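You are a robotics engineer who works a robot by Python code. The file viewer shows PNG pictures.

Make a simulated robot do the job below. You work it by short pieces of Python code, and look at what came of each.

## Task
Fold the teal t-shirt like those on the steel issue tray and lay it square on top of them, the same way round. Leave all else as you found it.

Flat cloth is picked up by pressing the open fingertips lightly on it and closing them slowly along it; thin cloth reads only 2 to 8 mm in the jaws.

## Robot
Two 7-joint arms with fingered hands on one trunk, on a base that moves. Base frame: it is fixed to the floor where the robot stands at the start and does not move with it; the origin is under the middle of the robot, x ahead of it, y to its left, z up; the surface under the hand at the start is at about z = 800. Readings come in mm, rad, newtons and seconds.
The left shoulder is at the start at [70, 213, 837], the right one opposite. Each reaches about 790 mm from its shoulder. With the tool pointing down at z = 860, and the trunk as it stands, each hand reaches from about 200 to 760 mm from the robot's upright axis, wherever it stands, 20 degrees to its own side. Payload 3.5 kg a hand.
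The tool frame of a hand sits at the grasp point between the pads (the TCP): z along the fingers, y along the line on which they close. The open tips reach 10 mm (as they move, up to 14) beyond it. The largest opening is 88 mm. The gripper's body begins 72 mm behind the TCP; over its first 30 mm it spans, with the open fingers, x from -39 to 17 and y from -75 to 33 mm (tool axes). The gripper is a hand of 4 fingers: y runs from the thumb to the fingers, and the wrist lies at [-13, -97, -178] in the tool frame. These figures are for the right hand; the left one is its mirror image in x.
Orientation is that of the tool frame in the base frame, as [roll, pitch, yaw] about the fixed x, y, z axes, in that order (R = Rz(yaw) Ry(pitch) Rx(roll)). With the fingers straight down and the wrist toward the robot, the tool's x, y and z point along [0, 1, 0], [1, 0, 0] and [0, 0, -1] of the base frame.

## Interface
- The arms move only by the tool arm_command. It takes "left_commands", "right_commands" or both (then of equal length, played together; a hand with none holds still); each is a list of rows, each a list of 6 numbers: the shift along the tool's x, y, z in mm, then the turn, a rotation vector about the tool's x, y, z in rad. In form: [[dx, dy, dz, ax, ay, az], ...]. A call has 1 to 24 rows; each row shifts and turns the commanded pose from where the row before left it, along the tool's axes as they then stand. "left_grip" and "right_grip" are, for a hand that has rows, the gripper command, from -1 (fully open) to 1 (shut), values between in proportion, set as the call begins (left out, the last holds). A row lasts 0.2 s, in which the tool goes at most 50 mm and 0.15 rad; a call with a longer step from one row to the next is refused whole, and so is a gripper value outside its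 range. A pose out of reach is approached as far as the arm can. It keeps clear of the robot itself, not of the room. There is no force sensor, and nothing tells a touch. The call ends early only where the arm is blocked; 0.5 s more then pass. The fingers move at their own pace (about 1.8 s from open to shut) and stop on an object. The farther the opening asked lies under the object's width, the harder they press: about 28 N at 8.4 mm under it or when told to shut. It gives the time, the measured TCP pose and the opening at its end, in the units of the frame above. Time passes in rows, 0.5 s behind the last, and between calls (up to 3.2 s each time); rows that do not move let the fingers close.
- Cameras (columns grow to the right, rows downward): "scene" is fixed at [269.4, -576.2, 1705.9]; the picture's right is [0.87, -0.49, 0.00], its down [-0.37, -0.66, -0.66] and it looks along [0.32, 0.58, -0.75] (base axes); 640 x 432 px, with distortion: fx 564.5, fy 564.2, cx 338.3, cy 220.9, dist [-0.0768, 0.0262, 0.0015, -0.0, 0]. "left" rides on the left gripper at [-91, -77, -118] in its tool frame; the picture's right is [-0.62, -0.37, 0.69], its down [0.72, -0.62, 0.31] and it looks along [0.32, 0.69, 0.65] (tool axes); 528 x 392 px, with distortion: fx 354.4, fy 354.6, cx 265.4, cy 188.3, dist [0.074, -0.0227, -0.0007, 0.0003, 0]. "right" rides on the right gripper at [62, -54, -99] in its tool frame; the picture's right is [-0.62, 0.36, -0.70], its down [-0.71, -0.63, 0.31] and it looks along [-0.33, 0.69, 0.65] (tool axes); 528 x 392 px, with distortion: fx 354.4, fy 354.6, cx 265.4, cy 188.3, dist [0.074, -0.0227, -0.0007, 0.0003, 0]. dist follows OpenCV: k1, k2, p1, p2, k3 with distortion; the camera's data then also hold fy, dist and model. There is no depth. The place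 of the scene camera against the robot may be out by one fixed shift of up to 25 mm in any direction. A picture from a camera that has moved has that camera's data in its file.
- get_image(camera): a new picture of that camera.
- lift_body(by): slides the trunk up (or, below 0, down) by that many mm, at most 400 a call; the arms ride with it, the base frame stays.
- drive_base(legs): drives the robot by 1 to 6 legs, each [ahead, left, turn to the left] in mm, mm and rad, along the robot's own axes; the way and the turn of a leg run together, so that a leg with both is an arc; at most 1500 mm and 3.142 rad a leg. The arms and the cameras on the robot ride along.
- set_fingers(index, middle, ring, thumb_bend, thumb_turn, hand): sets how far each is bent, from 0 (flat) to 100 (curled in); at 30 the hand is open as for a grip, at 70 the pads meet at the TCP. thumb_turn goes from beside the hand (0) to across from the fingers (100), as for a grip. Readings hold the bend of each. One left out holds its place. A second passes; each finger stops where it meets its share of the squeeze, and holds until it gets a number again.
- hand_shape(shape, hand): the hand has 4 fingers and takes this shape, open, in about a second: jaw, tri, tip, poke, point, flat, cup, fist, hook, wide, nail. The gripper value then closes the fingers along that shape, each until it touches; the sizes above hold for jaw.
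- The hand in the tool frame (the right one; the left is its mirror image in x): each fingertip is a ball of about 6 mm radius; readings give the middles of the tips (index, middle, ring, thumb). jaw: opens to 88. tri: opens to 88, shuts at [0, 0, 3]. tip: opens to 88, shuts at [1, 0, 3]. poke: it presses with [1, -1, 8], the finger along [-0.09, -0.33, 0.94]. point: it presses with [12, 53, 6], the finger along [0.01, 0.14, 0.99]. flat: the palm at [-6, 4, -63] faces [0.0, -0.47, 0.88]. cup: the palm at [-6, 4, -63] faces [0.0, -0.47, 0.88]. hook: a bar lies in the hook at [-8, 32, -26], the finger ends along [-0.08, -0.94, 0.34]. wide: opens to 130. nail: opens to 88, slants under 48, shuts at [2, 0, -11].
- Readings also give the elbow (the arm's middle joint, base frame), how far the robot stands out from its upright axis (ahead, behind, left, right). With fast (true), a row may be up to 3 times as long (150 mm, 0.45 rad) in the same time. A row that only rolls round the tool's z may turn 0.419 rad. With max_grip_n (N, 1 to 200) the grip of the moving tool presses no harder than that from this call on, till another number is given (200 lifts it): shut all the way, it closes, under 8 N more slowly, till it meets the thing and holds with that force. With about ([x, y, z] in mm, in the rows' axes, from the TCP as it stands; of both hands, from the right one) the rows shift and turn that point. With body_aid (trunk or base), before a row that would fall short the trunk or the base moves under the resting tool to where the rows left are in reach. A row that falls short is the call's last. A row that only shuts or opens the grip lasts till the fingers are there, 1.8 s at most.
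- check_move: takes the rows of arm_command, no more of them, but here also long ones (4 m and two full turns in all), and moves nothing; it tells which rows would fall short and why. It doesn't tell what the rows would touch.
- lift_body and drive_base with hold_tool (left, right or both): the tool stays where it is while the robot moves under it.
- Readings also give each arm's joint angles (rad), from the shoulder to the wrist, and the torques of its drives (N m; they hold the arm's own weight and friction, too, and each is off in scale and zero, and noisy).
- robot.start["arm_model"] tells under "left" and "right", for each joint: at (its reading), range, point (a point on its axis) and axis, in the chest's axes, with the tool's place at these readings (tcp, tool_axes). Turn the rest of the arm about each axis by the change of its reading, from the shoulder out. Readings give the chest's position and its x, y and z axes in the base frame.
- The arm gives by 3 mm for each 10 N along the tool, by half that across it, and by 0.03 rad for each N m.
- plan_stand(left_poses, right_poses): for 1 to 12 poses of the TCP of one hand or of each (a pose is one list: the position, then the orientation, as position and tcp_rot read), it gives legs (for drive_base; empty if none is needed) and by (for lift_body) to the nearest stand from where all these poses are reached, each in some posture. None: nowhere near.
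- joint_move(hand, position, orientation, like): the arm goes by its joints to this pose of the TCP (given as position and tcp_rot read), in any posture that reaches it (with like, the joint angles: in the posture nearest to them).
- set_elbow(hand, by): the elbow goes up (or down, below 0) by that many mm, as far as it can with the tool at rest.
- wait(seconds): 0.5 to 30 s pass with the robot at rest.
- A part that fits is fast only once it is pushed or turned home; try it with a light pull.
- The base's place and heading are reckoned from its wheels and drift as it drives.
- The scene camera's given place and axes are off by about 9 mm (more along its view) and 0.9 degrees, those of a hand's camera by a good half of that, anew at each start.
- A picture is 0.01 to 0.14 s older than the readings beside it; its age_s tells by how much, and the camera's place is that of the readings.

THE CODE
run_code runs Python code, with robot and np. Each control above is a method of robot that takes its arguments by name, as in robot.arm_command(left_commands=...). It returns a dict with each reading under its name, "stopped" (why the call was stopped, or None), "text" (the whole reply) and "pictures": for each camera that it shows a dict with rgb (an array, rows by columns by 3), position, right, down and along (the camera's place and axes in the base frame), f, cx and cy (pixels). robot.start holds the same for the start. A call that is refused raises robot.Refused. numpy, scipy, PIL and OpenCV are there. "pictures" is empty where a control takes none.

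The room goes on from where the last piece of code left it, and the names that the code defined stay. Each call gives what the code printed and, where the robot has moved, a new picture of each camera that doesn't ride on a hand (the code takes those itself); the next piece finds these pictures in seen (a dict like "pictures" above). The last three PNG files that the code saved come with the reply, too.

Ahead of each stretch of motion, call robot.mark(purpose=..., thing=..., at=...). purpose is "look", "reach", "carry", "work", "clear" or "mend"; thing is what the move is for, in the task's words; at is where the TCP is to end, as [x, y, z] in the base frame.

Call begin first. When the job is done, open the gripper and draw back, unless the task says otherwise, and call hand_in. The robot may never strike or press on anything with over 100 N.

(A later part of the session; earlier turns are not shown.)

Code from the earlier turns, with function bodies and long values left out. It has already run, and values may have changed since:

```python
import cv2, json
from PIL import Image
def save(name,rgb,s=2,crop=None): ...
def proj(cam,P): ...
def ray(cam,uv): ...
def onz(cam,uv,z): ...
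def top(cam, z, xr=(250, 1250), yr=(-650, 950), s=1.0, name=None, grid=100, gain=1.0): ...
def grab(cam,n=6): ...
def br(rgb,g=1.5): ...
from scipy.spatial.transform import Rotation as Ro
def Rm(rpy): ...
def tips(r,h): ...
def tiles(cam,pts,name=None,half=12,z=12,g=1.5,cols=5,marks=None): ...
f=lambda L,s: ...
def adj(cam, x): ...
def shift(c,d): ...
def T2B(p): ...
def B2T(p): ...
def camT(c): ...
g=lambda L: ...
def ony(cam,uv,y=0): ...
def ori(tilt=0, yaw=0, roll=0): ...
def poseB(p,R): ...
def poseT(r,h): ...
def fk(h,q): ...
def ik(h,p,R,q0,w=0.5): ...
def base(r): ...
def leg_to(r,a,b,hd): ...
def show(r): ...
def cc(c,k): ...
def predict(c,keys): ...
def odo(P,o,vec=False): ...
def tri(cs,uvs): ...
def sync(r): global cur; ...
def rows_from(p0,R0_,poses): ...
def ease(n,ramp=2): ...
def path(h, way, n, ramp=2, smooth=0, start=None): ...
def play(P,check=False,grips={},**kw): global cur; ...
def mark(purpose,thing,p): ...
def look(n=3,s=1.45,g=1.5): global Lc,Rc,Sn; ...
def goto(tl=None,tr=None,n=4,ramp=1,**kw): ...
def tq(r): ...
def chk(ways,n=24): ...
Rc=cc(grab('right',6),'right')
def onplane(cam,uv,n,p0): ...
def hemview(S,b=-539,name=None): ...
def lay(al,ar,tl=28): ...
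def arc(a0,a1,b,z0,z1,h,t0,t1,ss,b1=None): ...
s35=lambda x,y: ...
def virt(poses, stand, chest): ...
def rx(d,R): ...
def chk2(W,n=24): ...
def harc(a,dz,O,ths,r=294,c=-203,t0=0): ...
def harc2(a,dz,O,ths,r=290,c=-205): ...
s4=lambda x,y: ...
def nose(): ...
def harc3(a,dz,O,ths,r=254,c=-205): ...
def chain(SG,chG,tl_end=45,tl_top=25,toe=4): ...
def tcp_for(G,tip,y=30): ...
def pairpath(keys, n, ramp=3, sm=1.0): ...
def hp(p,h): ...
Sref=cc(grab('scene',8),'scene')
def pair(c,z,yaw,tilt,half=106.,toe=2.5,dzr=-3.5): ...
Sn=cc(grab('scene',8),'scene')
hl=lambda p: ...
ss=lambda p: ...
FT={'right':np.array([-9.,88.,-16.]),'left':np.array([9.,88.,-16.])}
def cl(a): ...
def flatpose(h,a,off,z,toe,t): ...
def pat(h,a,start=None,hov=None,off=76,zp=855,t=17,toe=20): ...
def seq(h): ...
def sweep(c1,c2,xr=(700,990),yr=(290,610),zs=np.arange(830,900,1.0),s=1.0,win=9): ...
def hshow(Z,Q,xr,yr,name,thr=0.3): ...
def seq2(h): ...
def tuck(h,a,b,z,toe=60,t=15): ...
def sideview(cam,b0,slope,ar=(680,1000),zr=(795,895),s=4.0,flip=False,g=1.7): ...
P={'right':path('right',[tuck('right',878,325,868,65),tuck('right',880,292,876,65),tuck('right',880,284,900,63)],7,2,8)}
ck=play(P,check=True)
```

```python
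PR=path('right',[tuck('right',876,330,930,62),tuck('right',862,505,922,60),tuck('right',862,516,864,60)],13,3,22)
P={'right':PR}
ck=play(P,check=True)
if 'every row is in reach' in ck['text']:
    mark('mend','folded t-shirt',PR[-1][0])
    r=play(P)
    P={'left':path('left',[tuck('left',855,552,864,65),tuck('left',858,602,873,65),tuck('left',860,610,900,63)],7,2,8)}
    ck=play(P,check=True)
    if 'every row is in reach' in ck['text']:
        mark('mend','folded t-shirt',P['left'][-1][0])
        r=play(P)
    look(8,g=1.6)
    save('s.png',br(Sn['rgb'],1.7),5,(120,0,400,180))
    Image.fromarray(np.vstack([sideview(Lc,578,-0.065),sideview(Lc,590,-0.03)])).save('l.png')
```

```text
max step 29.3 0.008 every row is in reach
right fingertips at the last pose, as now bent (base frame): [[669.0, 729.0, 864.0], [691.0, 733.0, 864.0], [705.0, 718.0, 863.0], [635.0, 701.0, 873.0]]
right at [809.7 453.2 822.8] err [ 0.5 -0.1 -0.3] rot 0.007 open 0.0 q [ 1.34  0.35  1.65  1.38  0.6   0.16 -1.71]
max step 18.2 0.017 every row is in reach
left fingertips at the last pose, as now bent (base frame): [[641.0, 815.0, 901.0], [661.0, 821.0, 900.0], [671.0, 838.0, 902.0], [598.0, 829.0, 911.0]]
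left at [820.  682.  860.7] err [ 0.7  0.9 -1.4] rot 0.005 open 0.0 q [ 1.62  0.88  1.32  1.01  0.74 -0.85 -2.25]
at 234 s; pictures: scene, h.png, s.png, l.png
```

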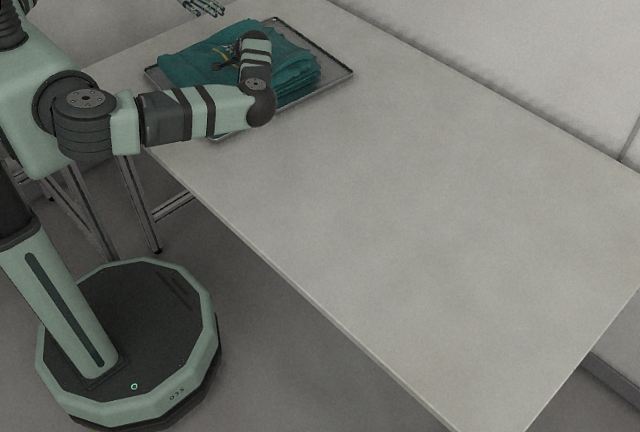

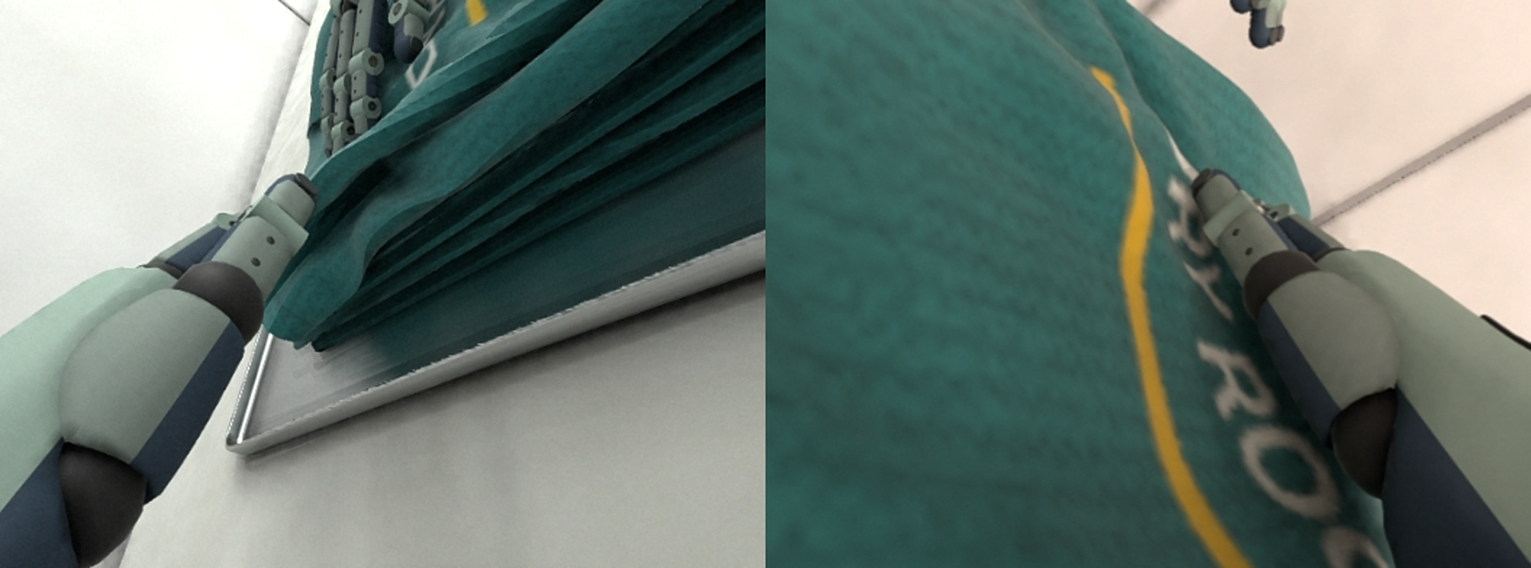

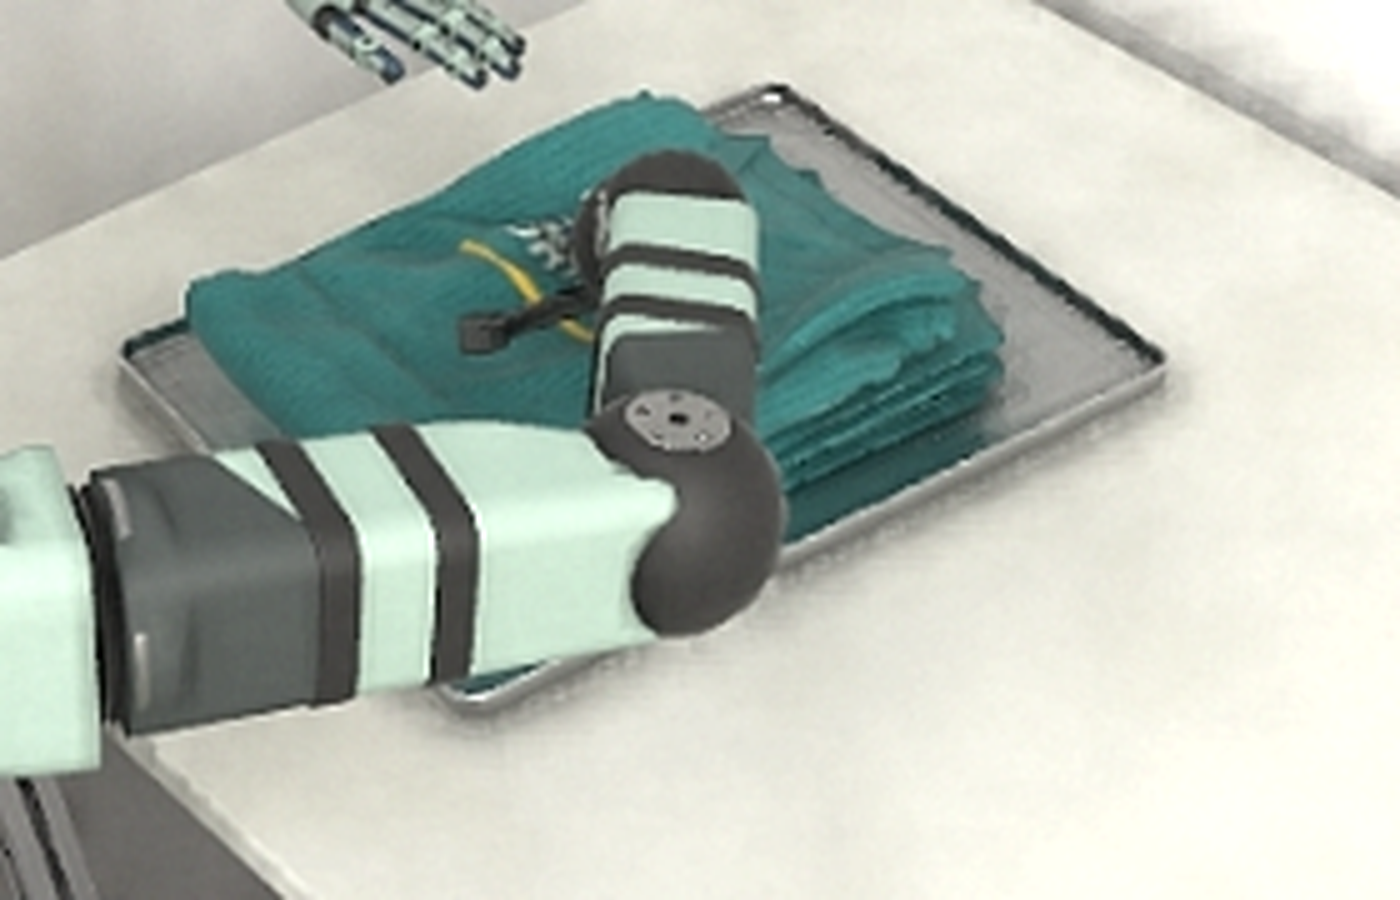

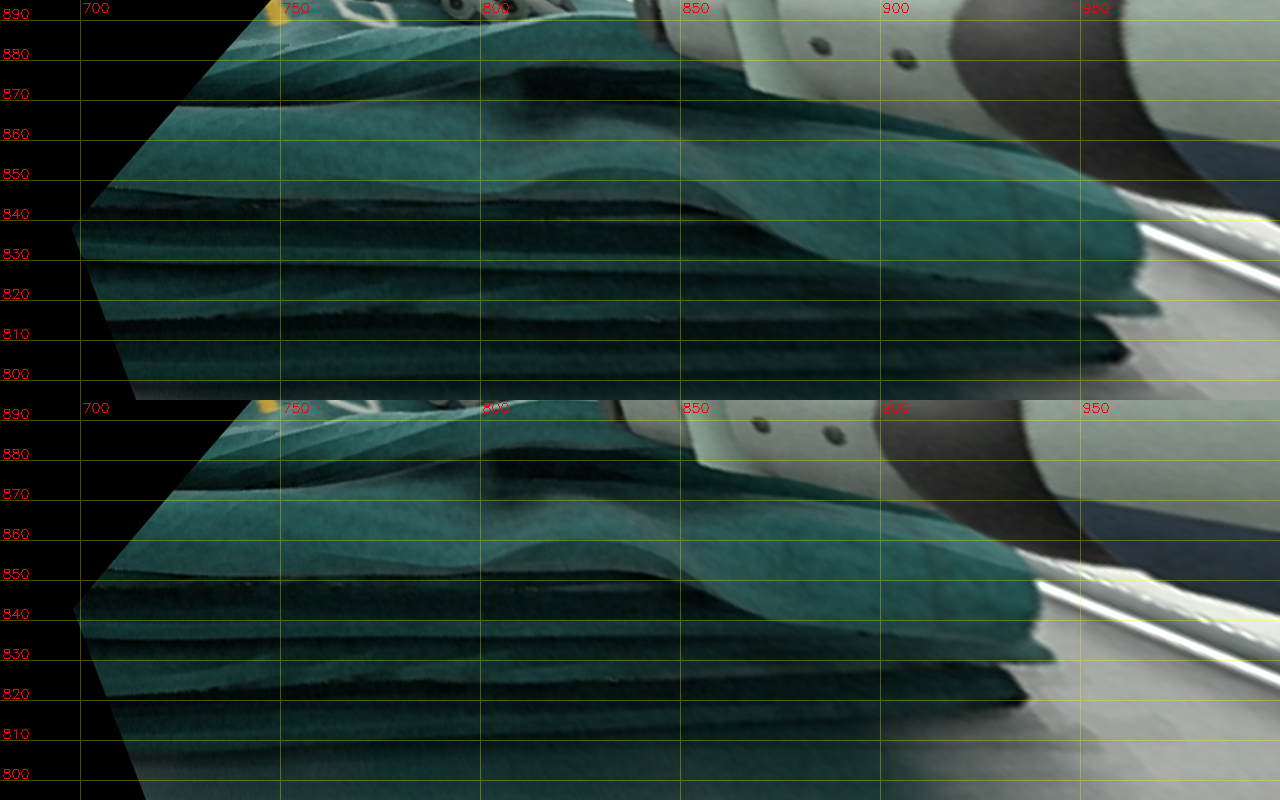

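```python
P1=path('left',[tuck('left',906,601,880,63),tuck('left',908,594,855,63),tuck('left',907,584,851,63),tuck('left',906,558,851,63)],10,2,7)
P2=path('left',[tuck('left',906,560,864,63),tuck('left',906,598,874,63),tuck('left',895,604,912,63)],7,2,8,start=P1[-1])
P={'left':P1+[P1[-1]]+P2}
ck=play(P,check=True)
if 'every row is in reach' in ck['text']:
    mark('mend','folded t-shirt',P1[-1][0])
    r=play(P)
    look(8,g=1.6)
    save('s.png',br(Sn['rgb'],1.7),5,(120,0,400,180))
    Image.fromarray(np.vstack([sideview(Lc,578,-0.065),sideview(Lc,590,-0.03)])).save('l.png')
```

```text
max step 18.3 0.0 every row is in reach
left fingertips at the last pose, as now bent (base frame): [[676.0, 819.0, 913.0], [696.0, 824.0, 911.0], [705.0, 841.0, 914.0], [634.0, 833.0, 923.0]]
left at [853.9 675.6 872.6] err [-0.3  0.5 -1.5] rot 0.005 open 0.0 q [ 1.64  0.7   1.25  0.73  0.76 -1.   -2.28]
at 239 s; pictures: scene, h.png, s.png, l.png
```

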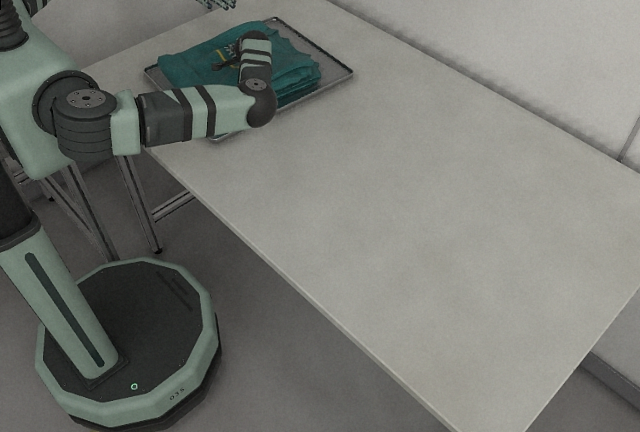

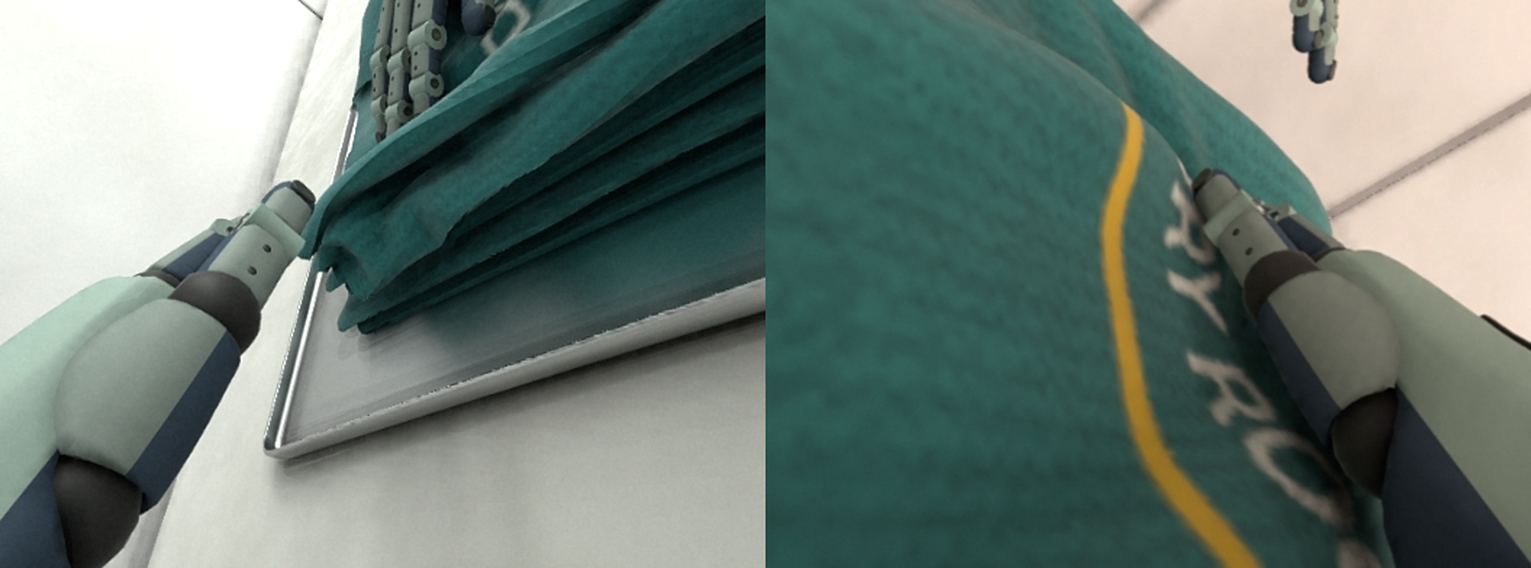

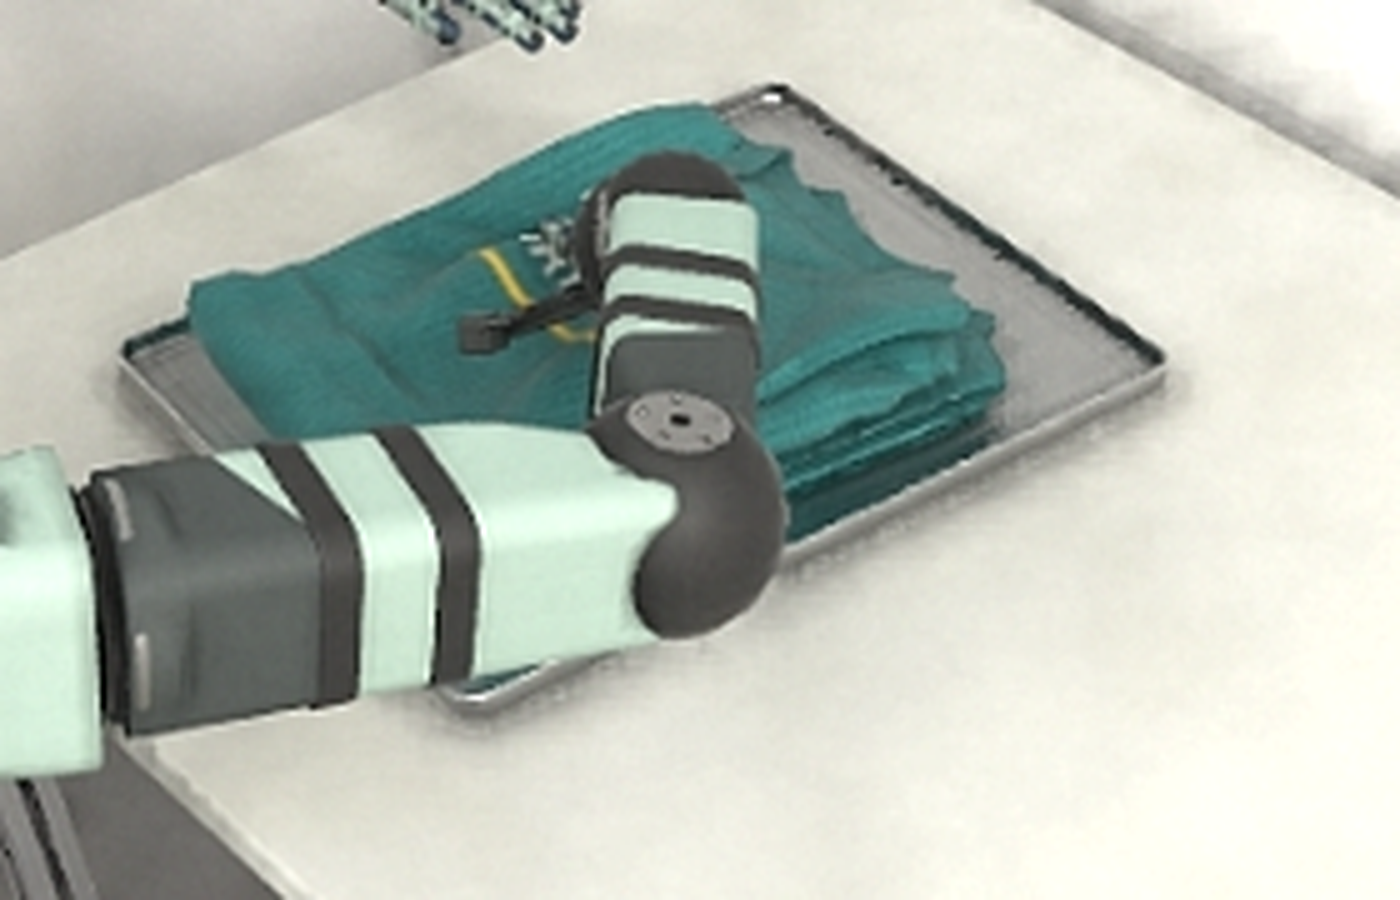

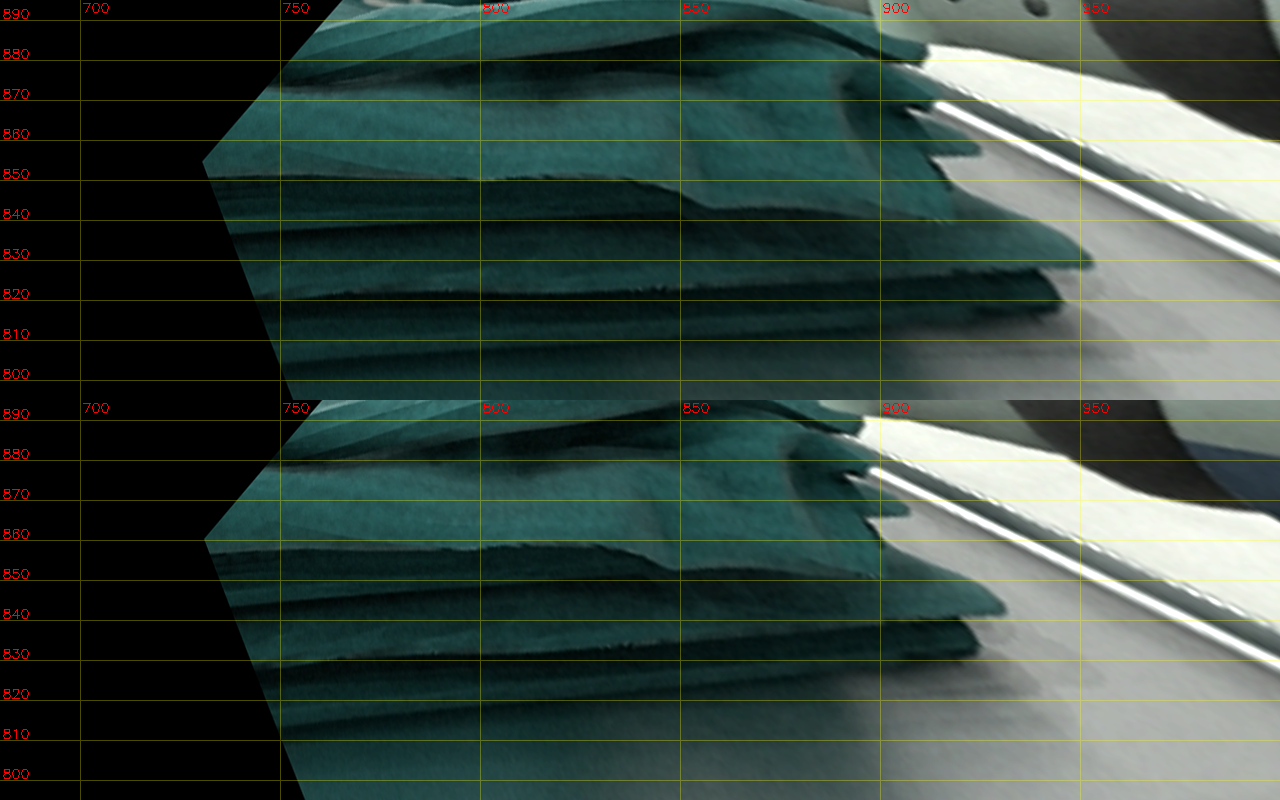

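```python
Sn=cc(grab('scene',12),'scene')
cr=(240,10,345,115)
ims=[np.array(Image.fromarray(br(c['rgb'],g)).crop(cr).resize((840,840),Image.LANCZOS)) for c,g in ((Sref,1.7),(Sn,1.6))]
Image.fromarray(np.hstack(ims)).save('s.png')
s5=lambda p:np.array(p,float)/5+[120,0]-0.4
for nm,p,q,z in [('my collar L',(765,135),(790,150),840),('my collar R',(947,245),(952,272),840),('stack collar L',(820,173),(840,192),822),('stack collar R',(977,280),(992,312),822),('bar L',(463,243),(483,251),865),('my near L',(188,285),(191,285),865)]:
    a,b=onz(Sn,[s5(p),s5(q)],z); print(nm,a[:2].round(0),b[:2].round(0),(b-a)[:2].round(0))
Image.fromarray(br(Lc['rgb'],1.9)).resize((1320,980),Image.LANCZOS).save('l.png')
```

```text
my collar L [981. 534.] [981. 512.] [ -0. -22.]
my collar R [981. 379.] [965. 358.] [-16. -21.]
stack collar L [996. 505.] [991. 482.] [ -5. -23.]
stack collar R [988. 364.] [973. 336.] [-15. -28.]
bar L [771. 528.] [774. 514.] [  3. -14.]
my near L [645. 596.] [646. 595.] [ 1. -1.]
at 239 s; pictures: s.png, l.png
```

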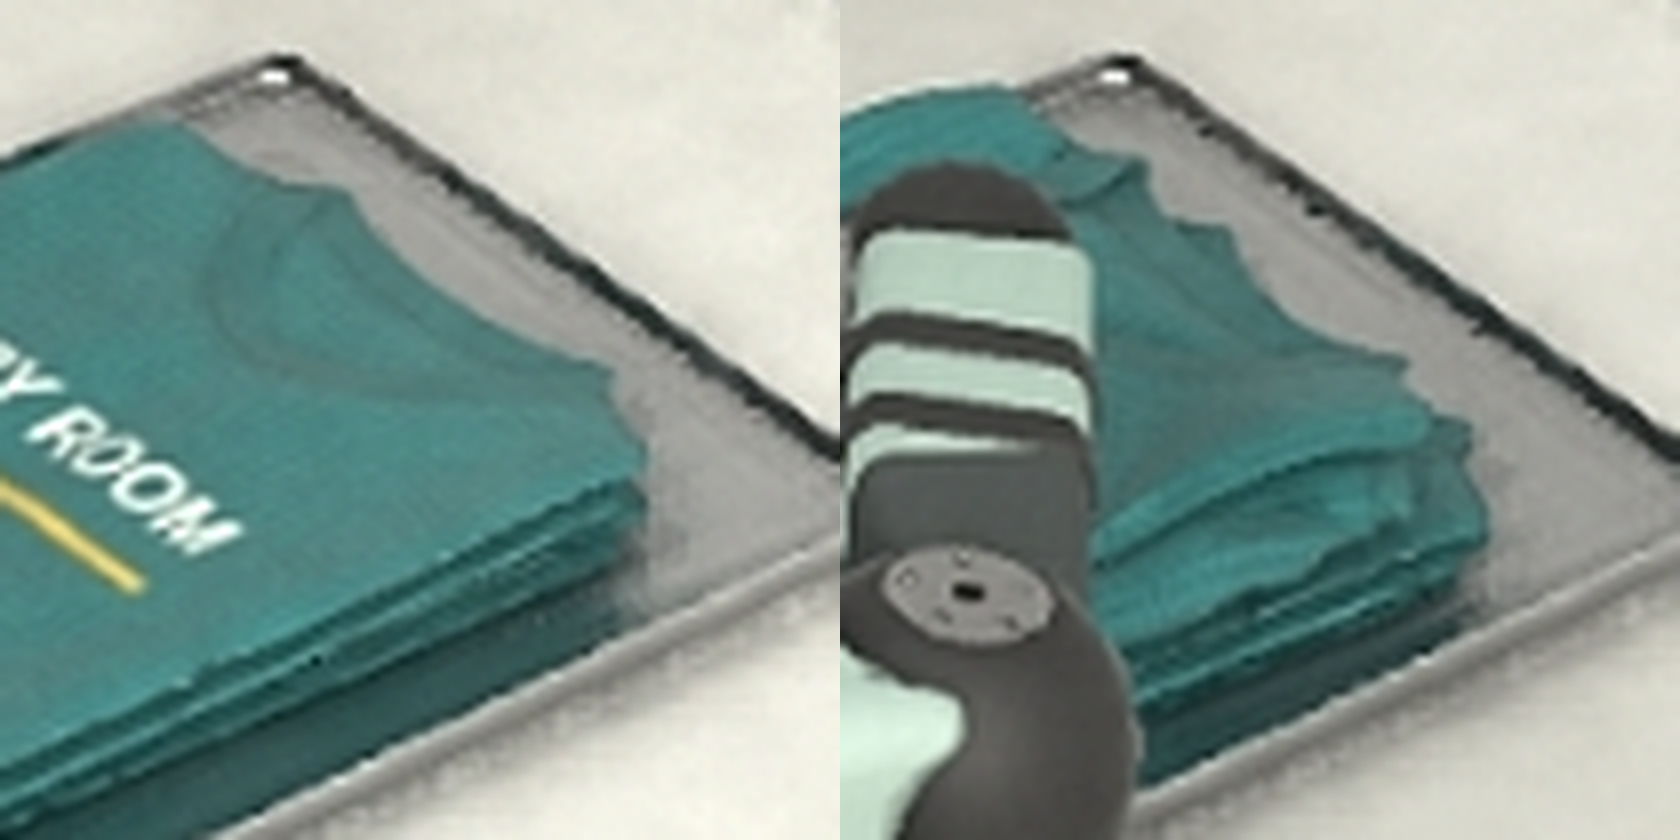

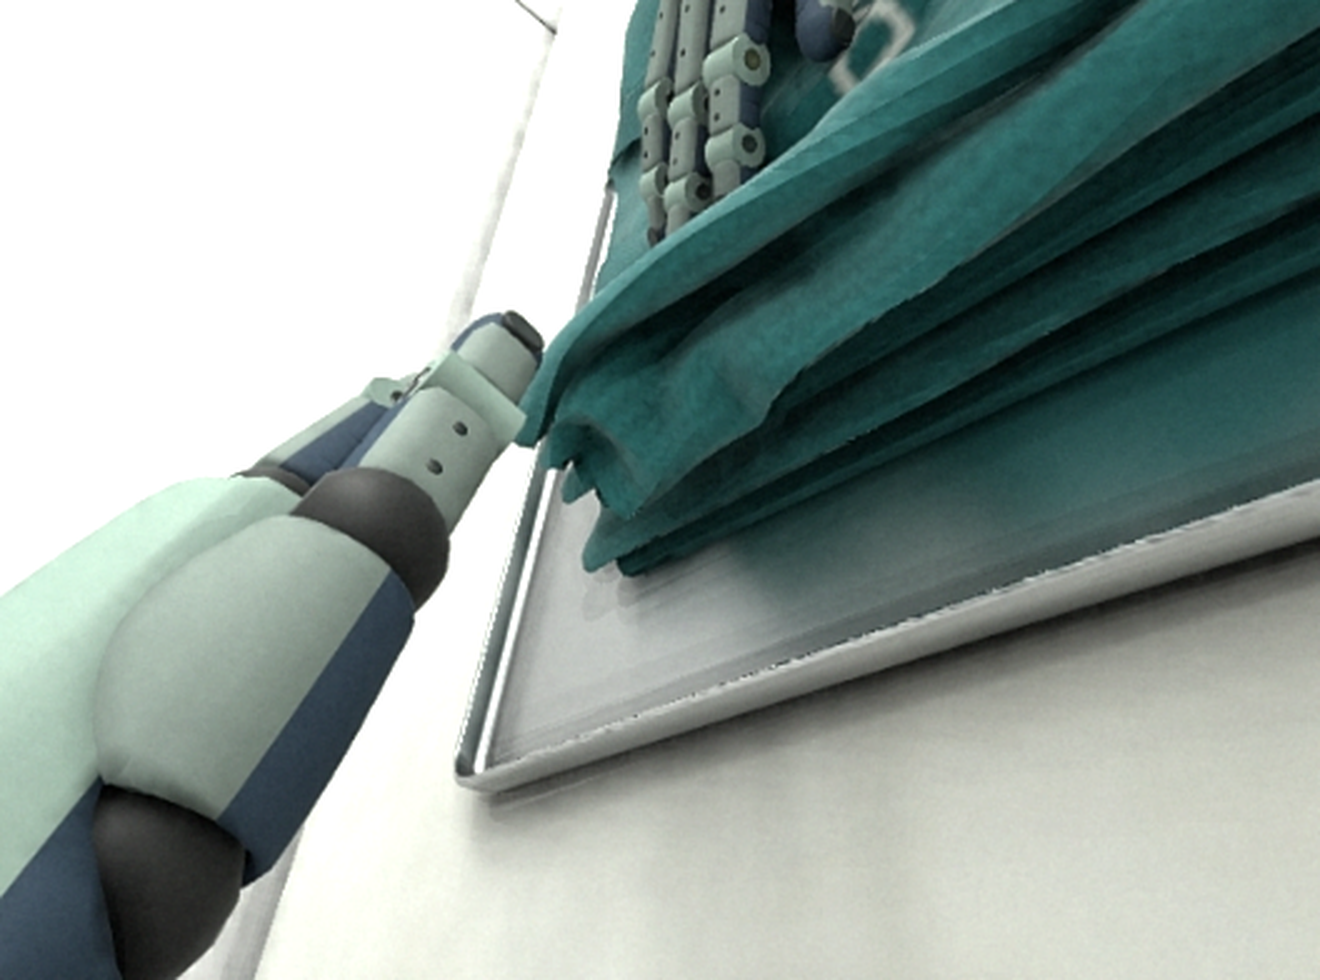

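```python
hv=lambda h:(flatpose(h,880,100,965,20,10)[0]+[0,-14,0],flatpose(h,880,100,965,20,10)[1])
PR=path('right',[tuck('right',862,508,915,58),hv('right')],13,3,25)
PL=path('left',[tuck('left',893,600,935,56),hv('left')],13,4,20)
P={'left':PL,'right':PR}
ck=play(P,check=True)
if 'every row is in reach' in ck['text']:
    mark('mend','pile of shirts',PR[-1][0])
    r=play(P)
    look(8,g=1.5)
    A=top(Lc,870,(660,1020),(250,630),2.1,gain=1.6,grid=50); Bv=top(Rc,870,(660,1020),(250,630),2.1,gain=1.5,grid=50)
    Image.fromarray(np.hstack([A,Bv])).save('t.png')
    save('s.png',br(Sn['rgb'],1.7),6,(120,0,360,160))
```

```text
max step 21.1 0.084 every row is in reach
left fingertips at the last pose, as now bent (base frame): [[704.0, 727.0, 966.0], [715.0, 745.0, 962.0], [710.0, 764.0, 965.0], [664.0, 708.0, 977.0]]
right fingertips at the last pose, as now bent (base frame): [[740.0, 564.0, 963.0], [759.0, 553.0, 962.0], [761.0, 533.0, 963.0], [696.0, 565.0, 975.0]]
left at [809.5 547.9 930.7] err [-0.4 -0.1 -1.5] rot 0.004 open 0.0 q [ 1.64  0.86  1.68  1.8   0.98  0.31 -1.15]
right at [795.4 310.8 927.6] err [ 0.2 -0.4 -1.4] rot 0.004 open 80.6 q [ 1.58  0.59  1.78  1.82  1.24  0.58 -0.78]
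at 242 s; pictures: scene, h.png, t.png, s.png
```

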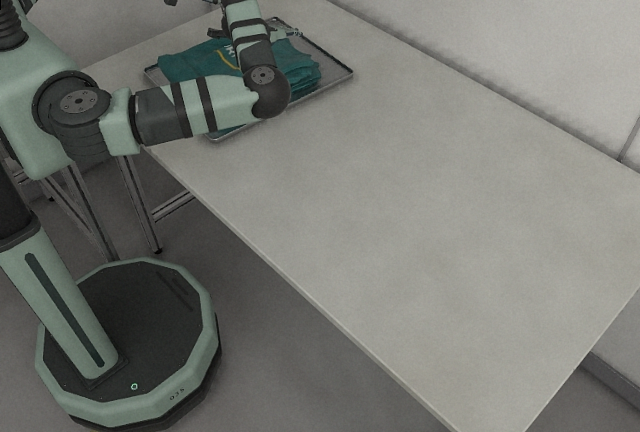

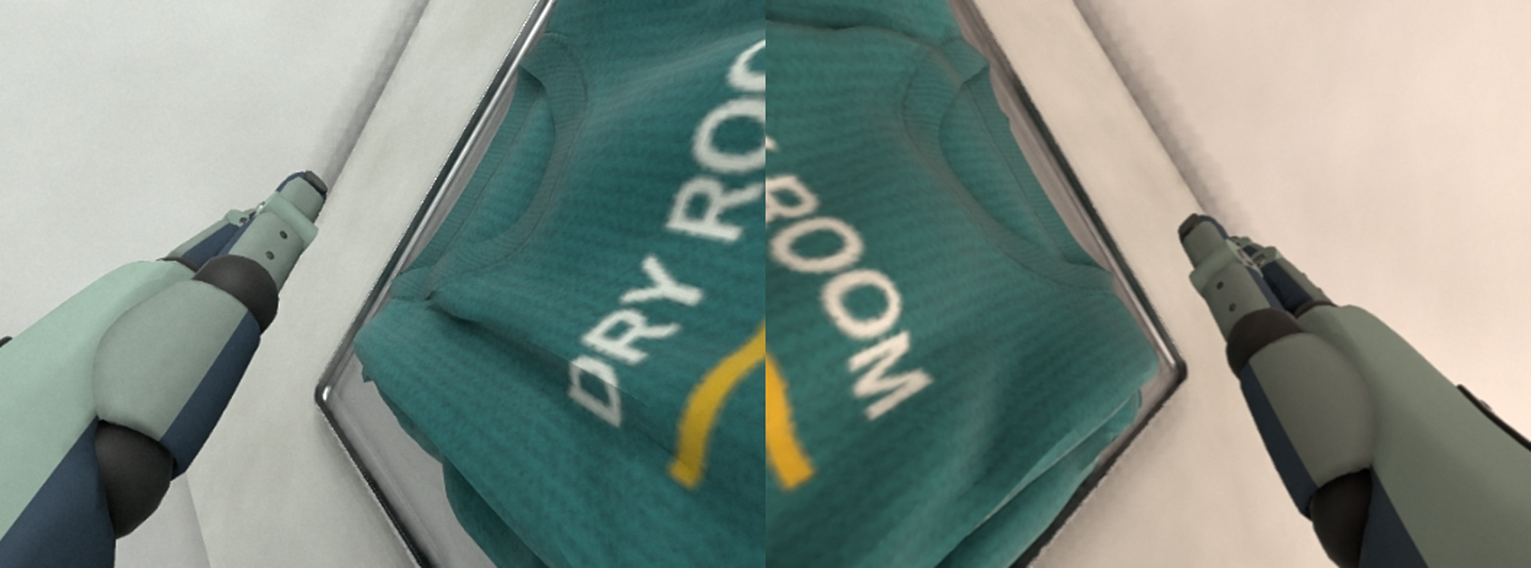

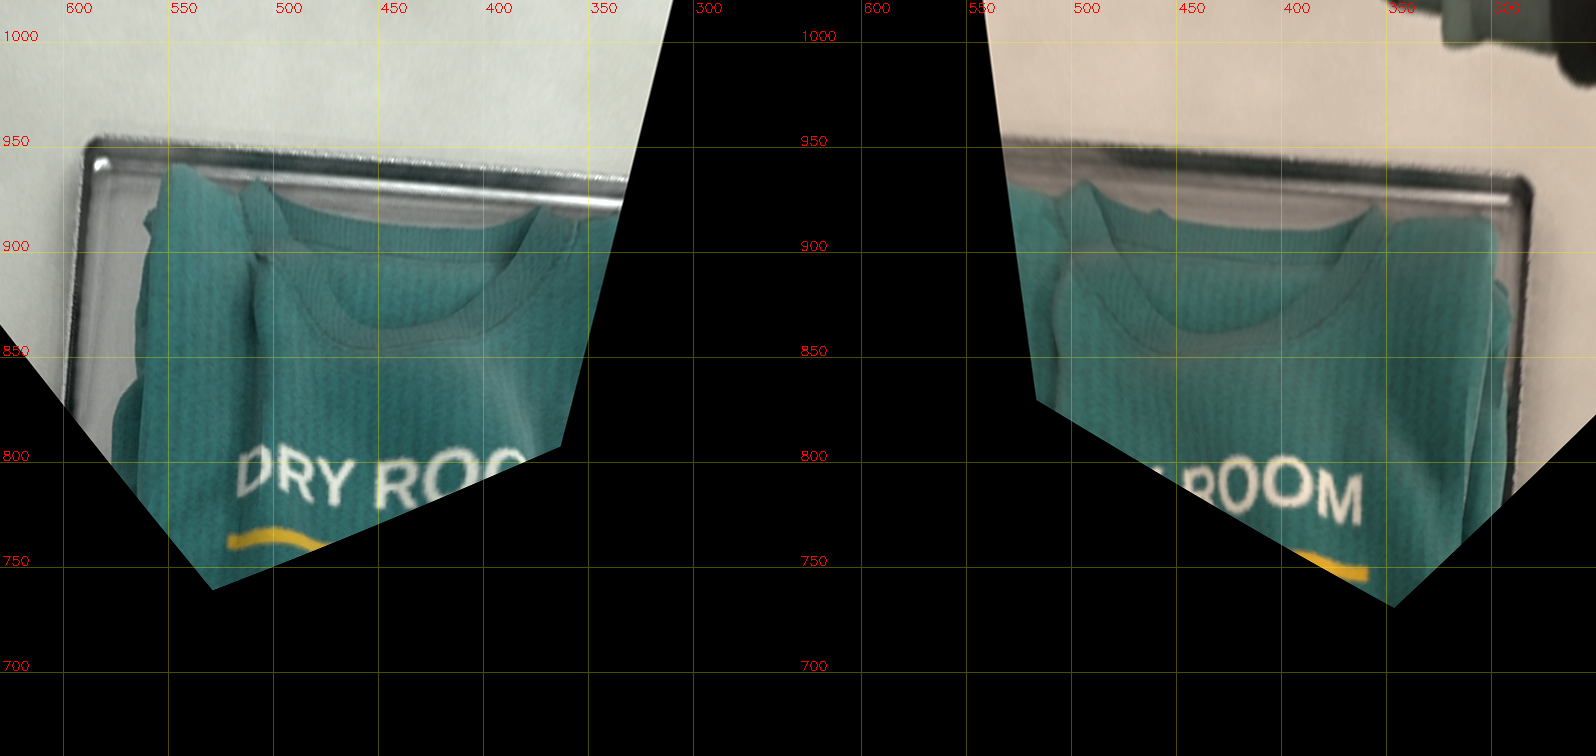

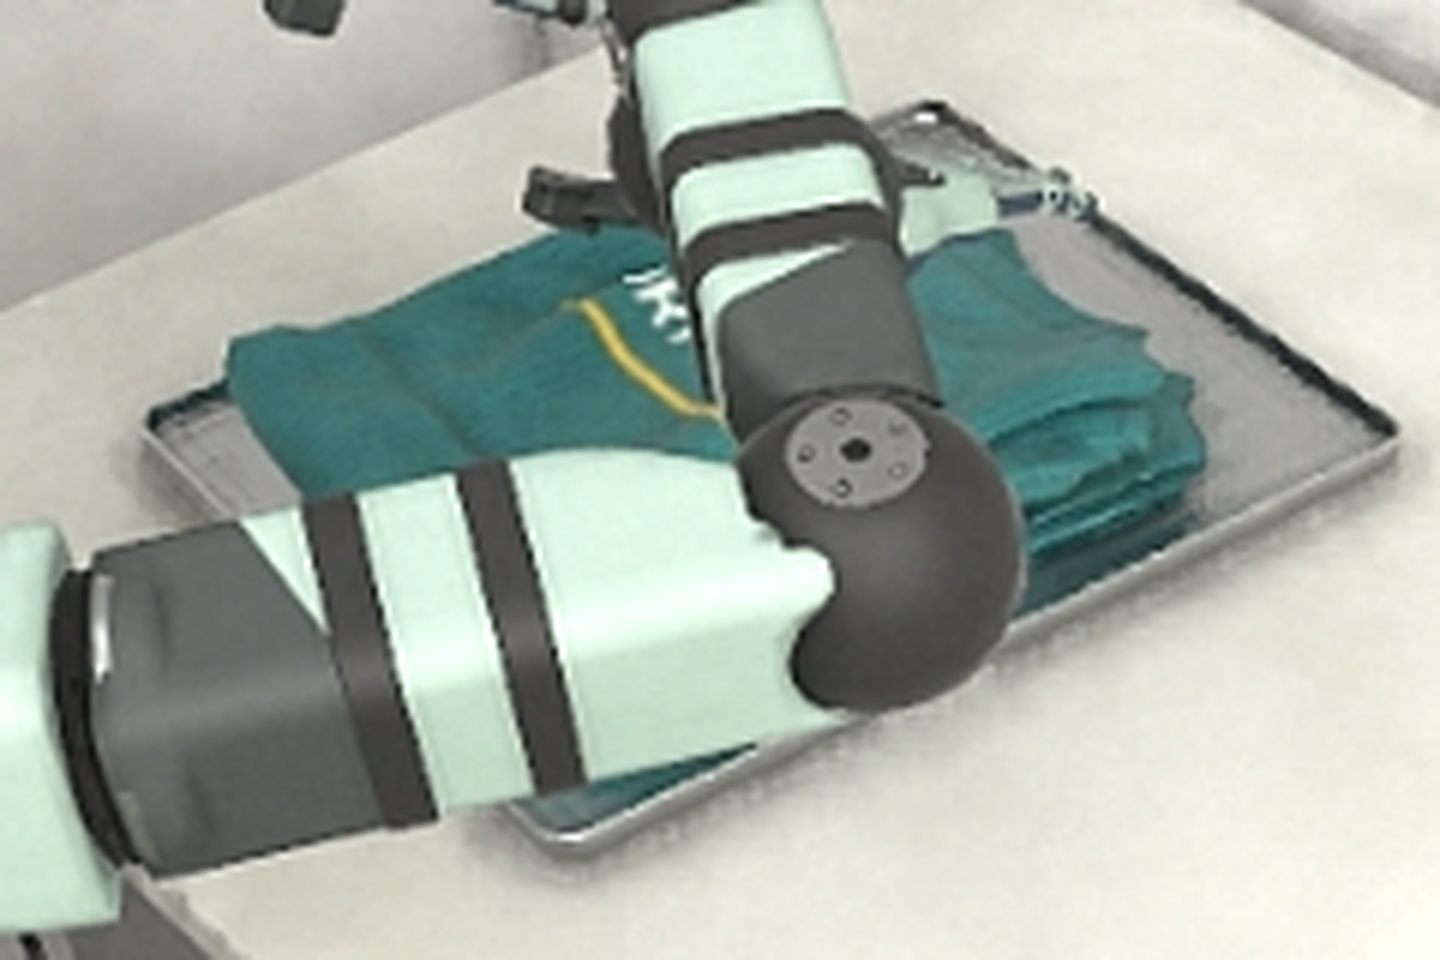

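```python
def fpz(h,a,b,z,yaw,toe=22,t=18):
    s=1 if h=='left' else -1; Rr=ori(t,yaw-s*toe)
    return (np.array([a,b,z-(0 if h=='left' else 3)])-Rr@FT[h],Rr)
def turn(pose,deg,c=(630,580)):
    Rz=Ro.from_euler('z',deg,degrees=True).as_matrix(); c=np.array([c[0],c[1],0.]); return (Rz@(pose[0]-c)+c,Rz@pose[1])
P={}
for h,a,b0,b1 in (('left',915,526,534),('right',893,333,328)):
    p1=fpz(h,a,b1,856,-7.7)
    Q1=path(h,[fpz(h,a,b0,905,-7.7),fpz(h,a,b0,872,-7.7),p1],8,2,10)
    Q2=[turn(p1,d) for d in (0,0.5,1.5,2.6,3.6,4.2,4.2)]
    e=Q2[-1]
    Q3=path(h,[(e[0]+[0,0,45],e[1]),(e[0]+[-35,0,72],e[1])],5,2,12,start=e)
    P[h]=Q1+Q2+Q3
ck=play(P,check=True)
if 'every row is in reach' in ck['text']:
    mark('mend','pile of shirts',P['right'][14][0])
    r=play(P)
    look(8,g=1.5)
    A=top(Lc,865,(660,1020),(250,630),2.1,gain=1.6,grid=50); Bv=top(Rc,865,(660,1020),(250,630),2.1,gain=1.5,grid=50)
    Image.fromarray(np.hstack([A,Bv])).save('t.png')
    cr=(230,10,360,125)
    ims=[np.array(Image.fromarray(br(c['rgb'],g)).crop(cr).resize((910,805),Image.LANCZOS)) for c,g in ((Sref,1.7),(Sn,1.6))]
    Image.fromarray(np.hstack(ims)).save('s.png')
```

```text
max step 26.7 0.048 every row is in reach
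left fingertips at the last pose, as now bent (base frame): [[691.0, 757.0, 928.0], [703.0, 773.0, 926.0], [698.0, 792.0, 928.0], [649.0, 738.0, 935.0]]
right fingertips at the last pose, as now bent (base frame): [[736.0, 587.0, 926.0], [755.0, 577.0, 926.0], [757.0, 557.0, 925.0], [691.0, 585.0, 933.0]]
left at [810.9 579.1 883. ] err [-0.8  0.3 -1.4] rot 0.003 open 80.6 q [ 1.46  1.04  1.61  1.86  0.59  0.34 -1.41]
right at [803.1 332.3 880.7] err [ 0.1 -0.7 -0.6] rot 0.005 open 0.0 q [ 1.46  0.63  1.65  1.87  0.85  0.78 -0.99]
at 247 s; pictures: scene, h.png, t.png, s.png
```

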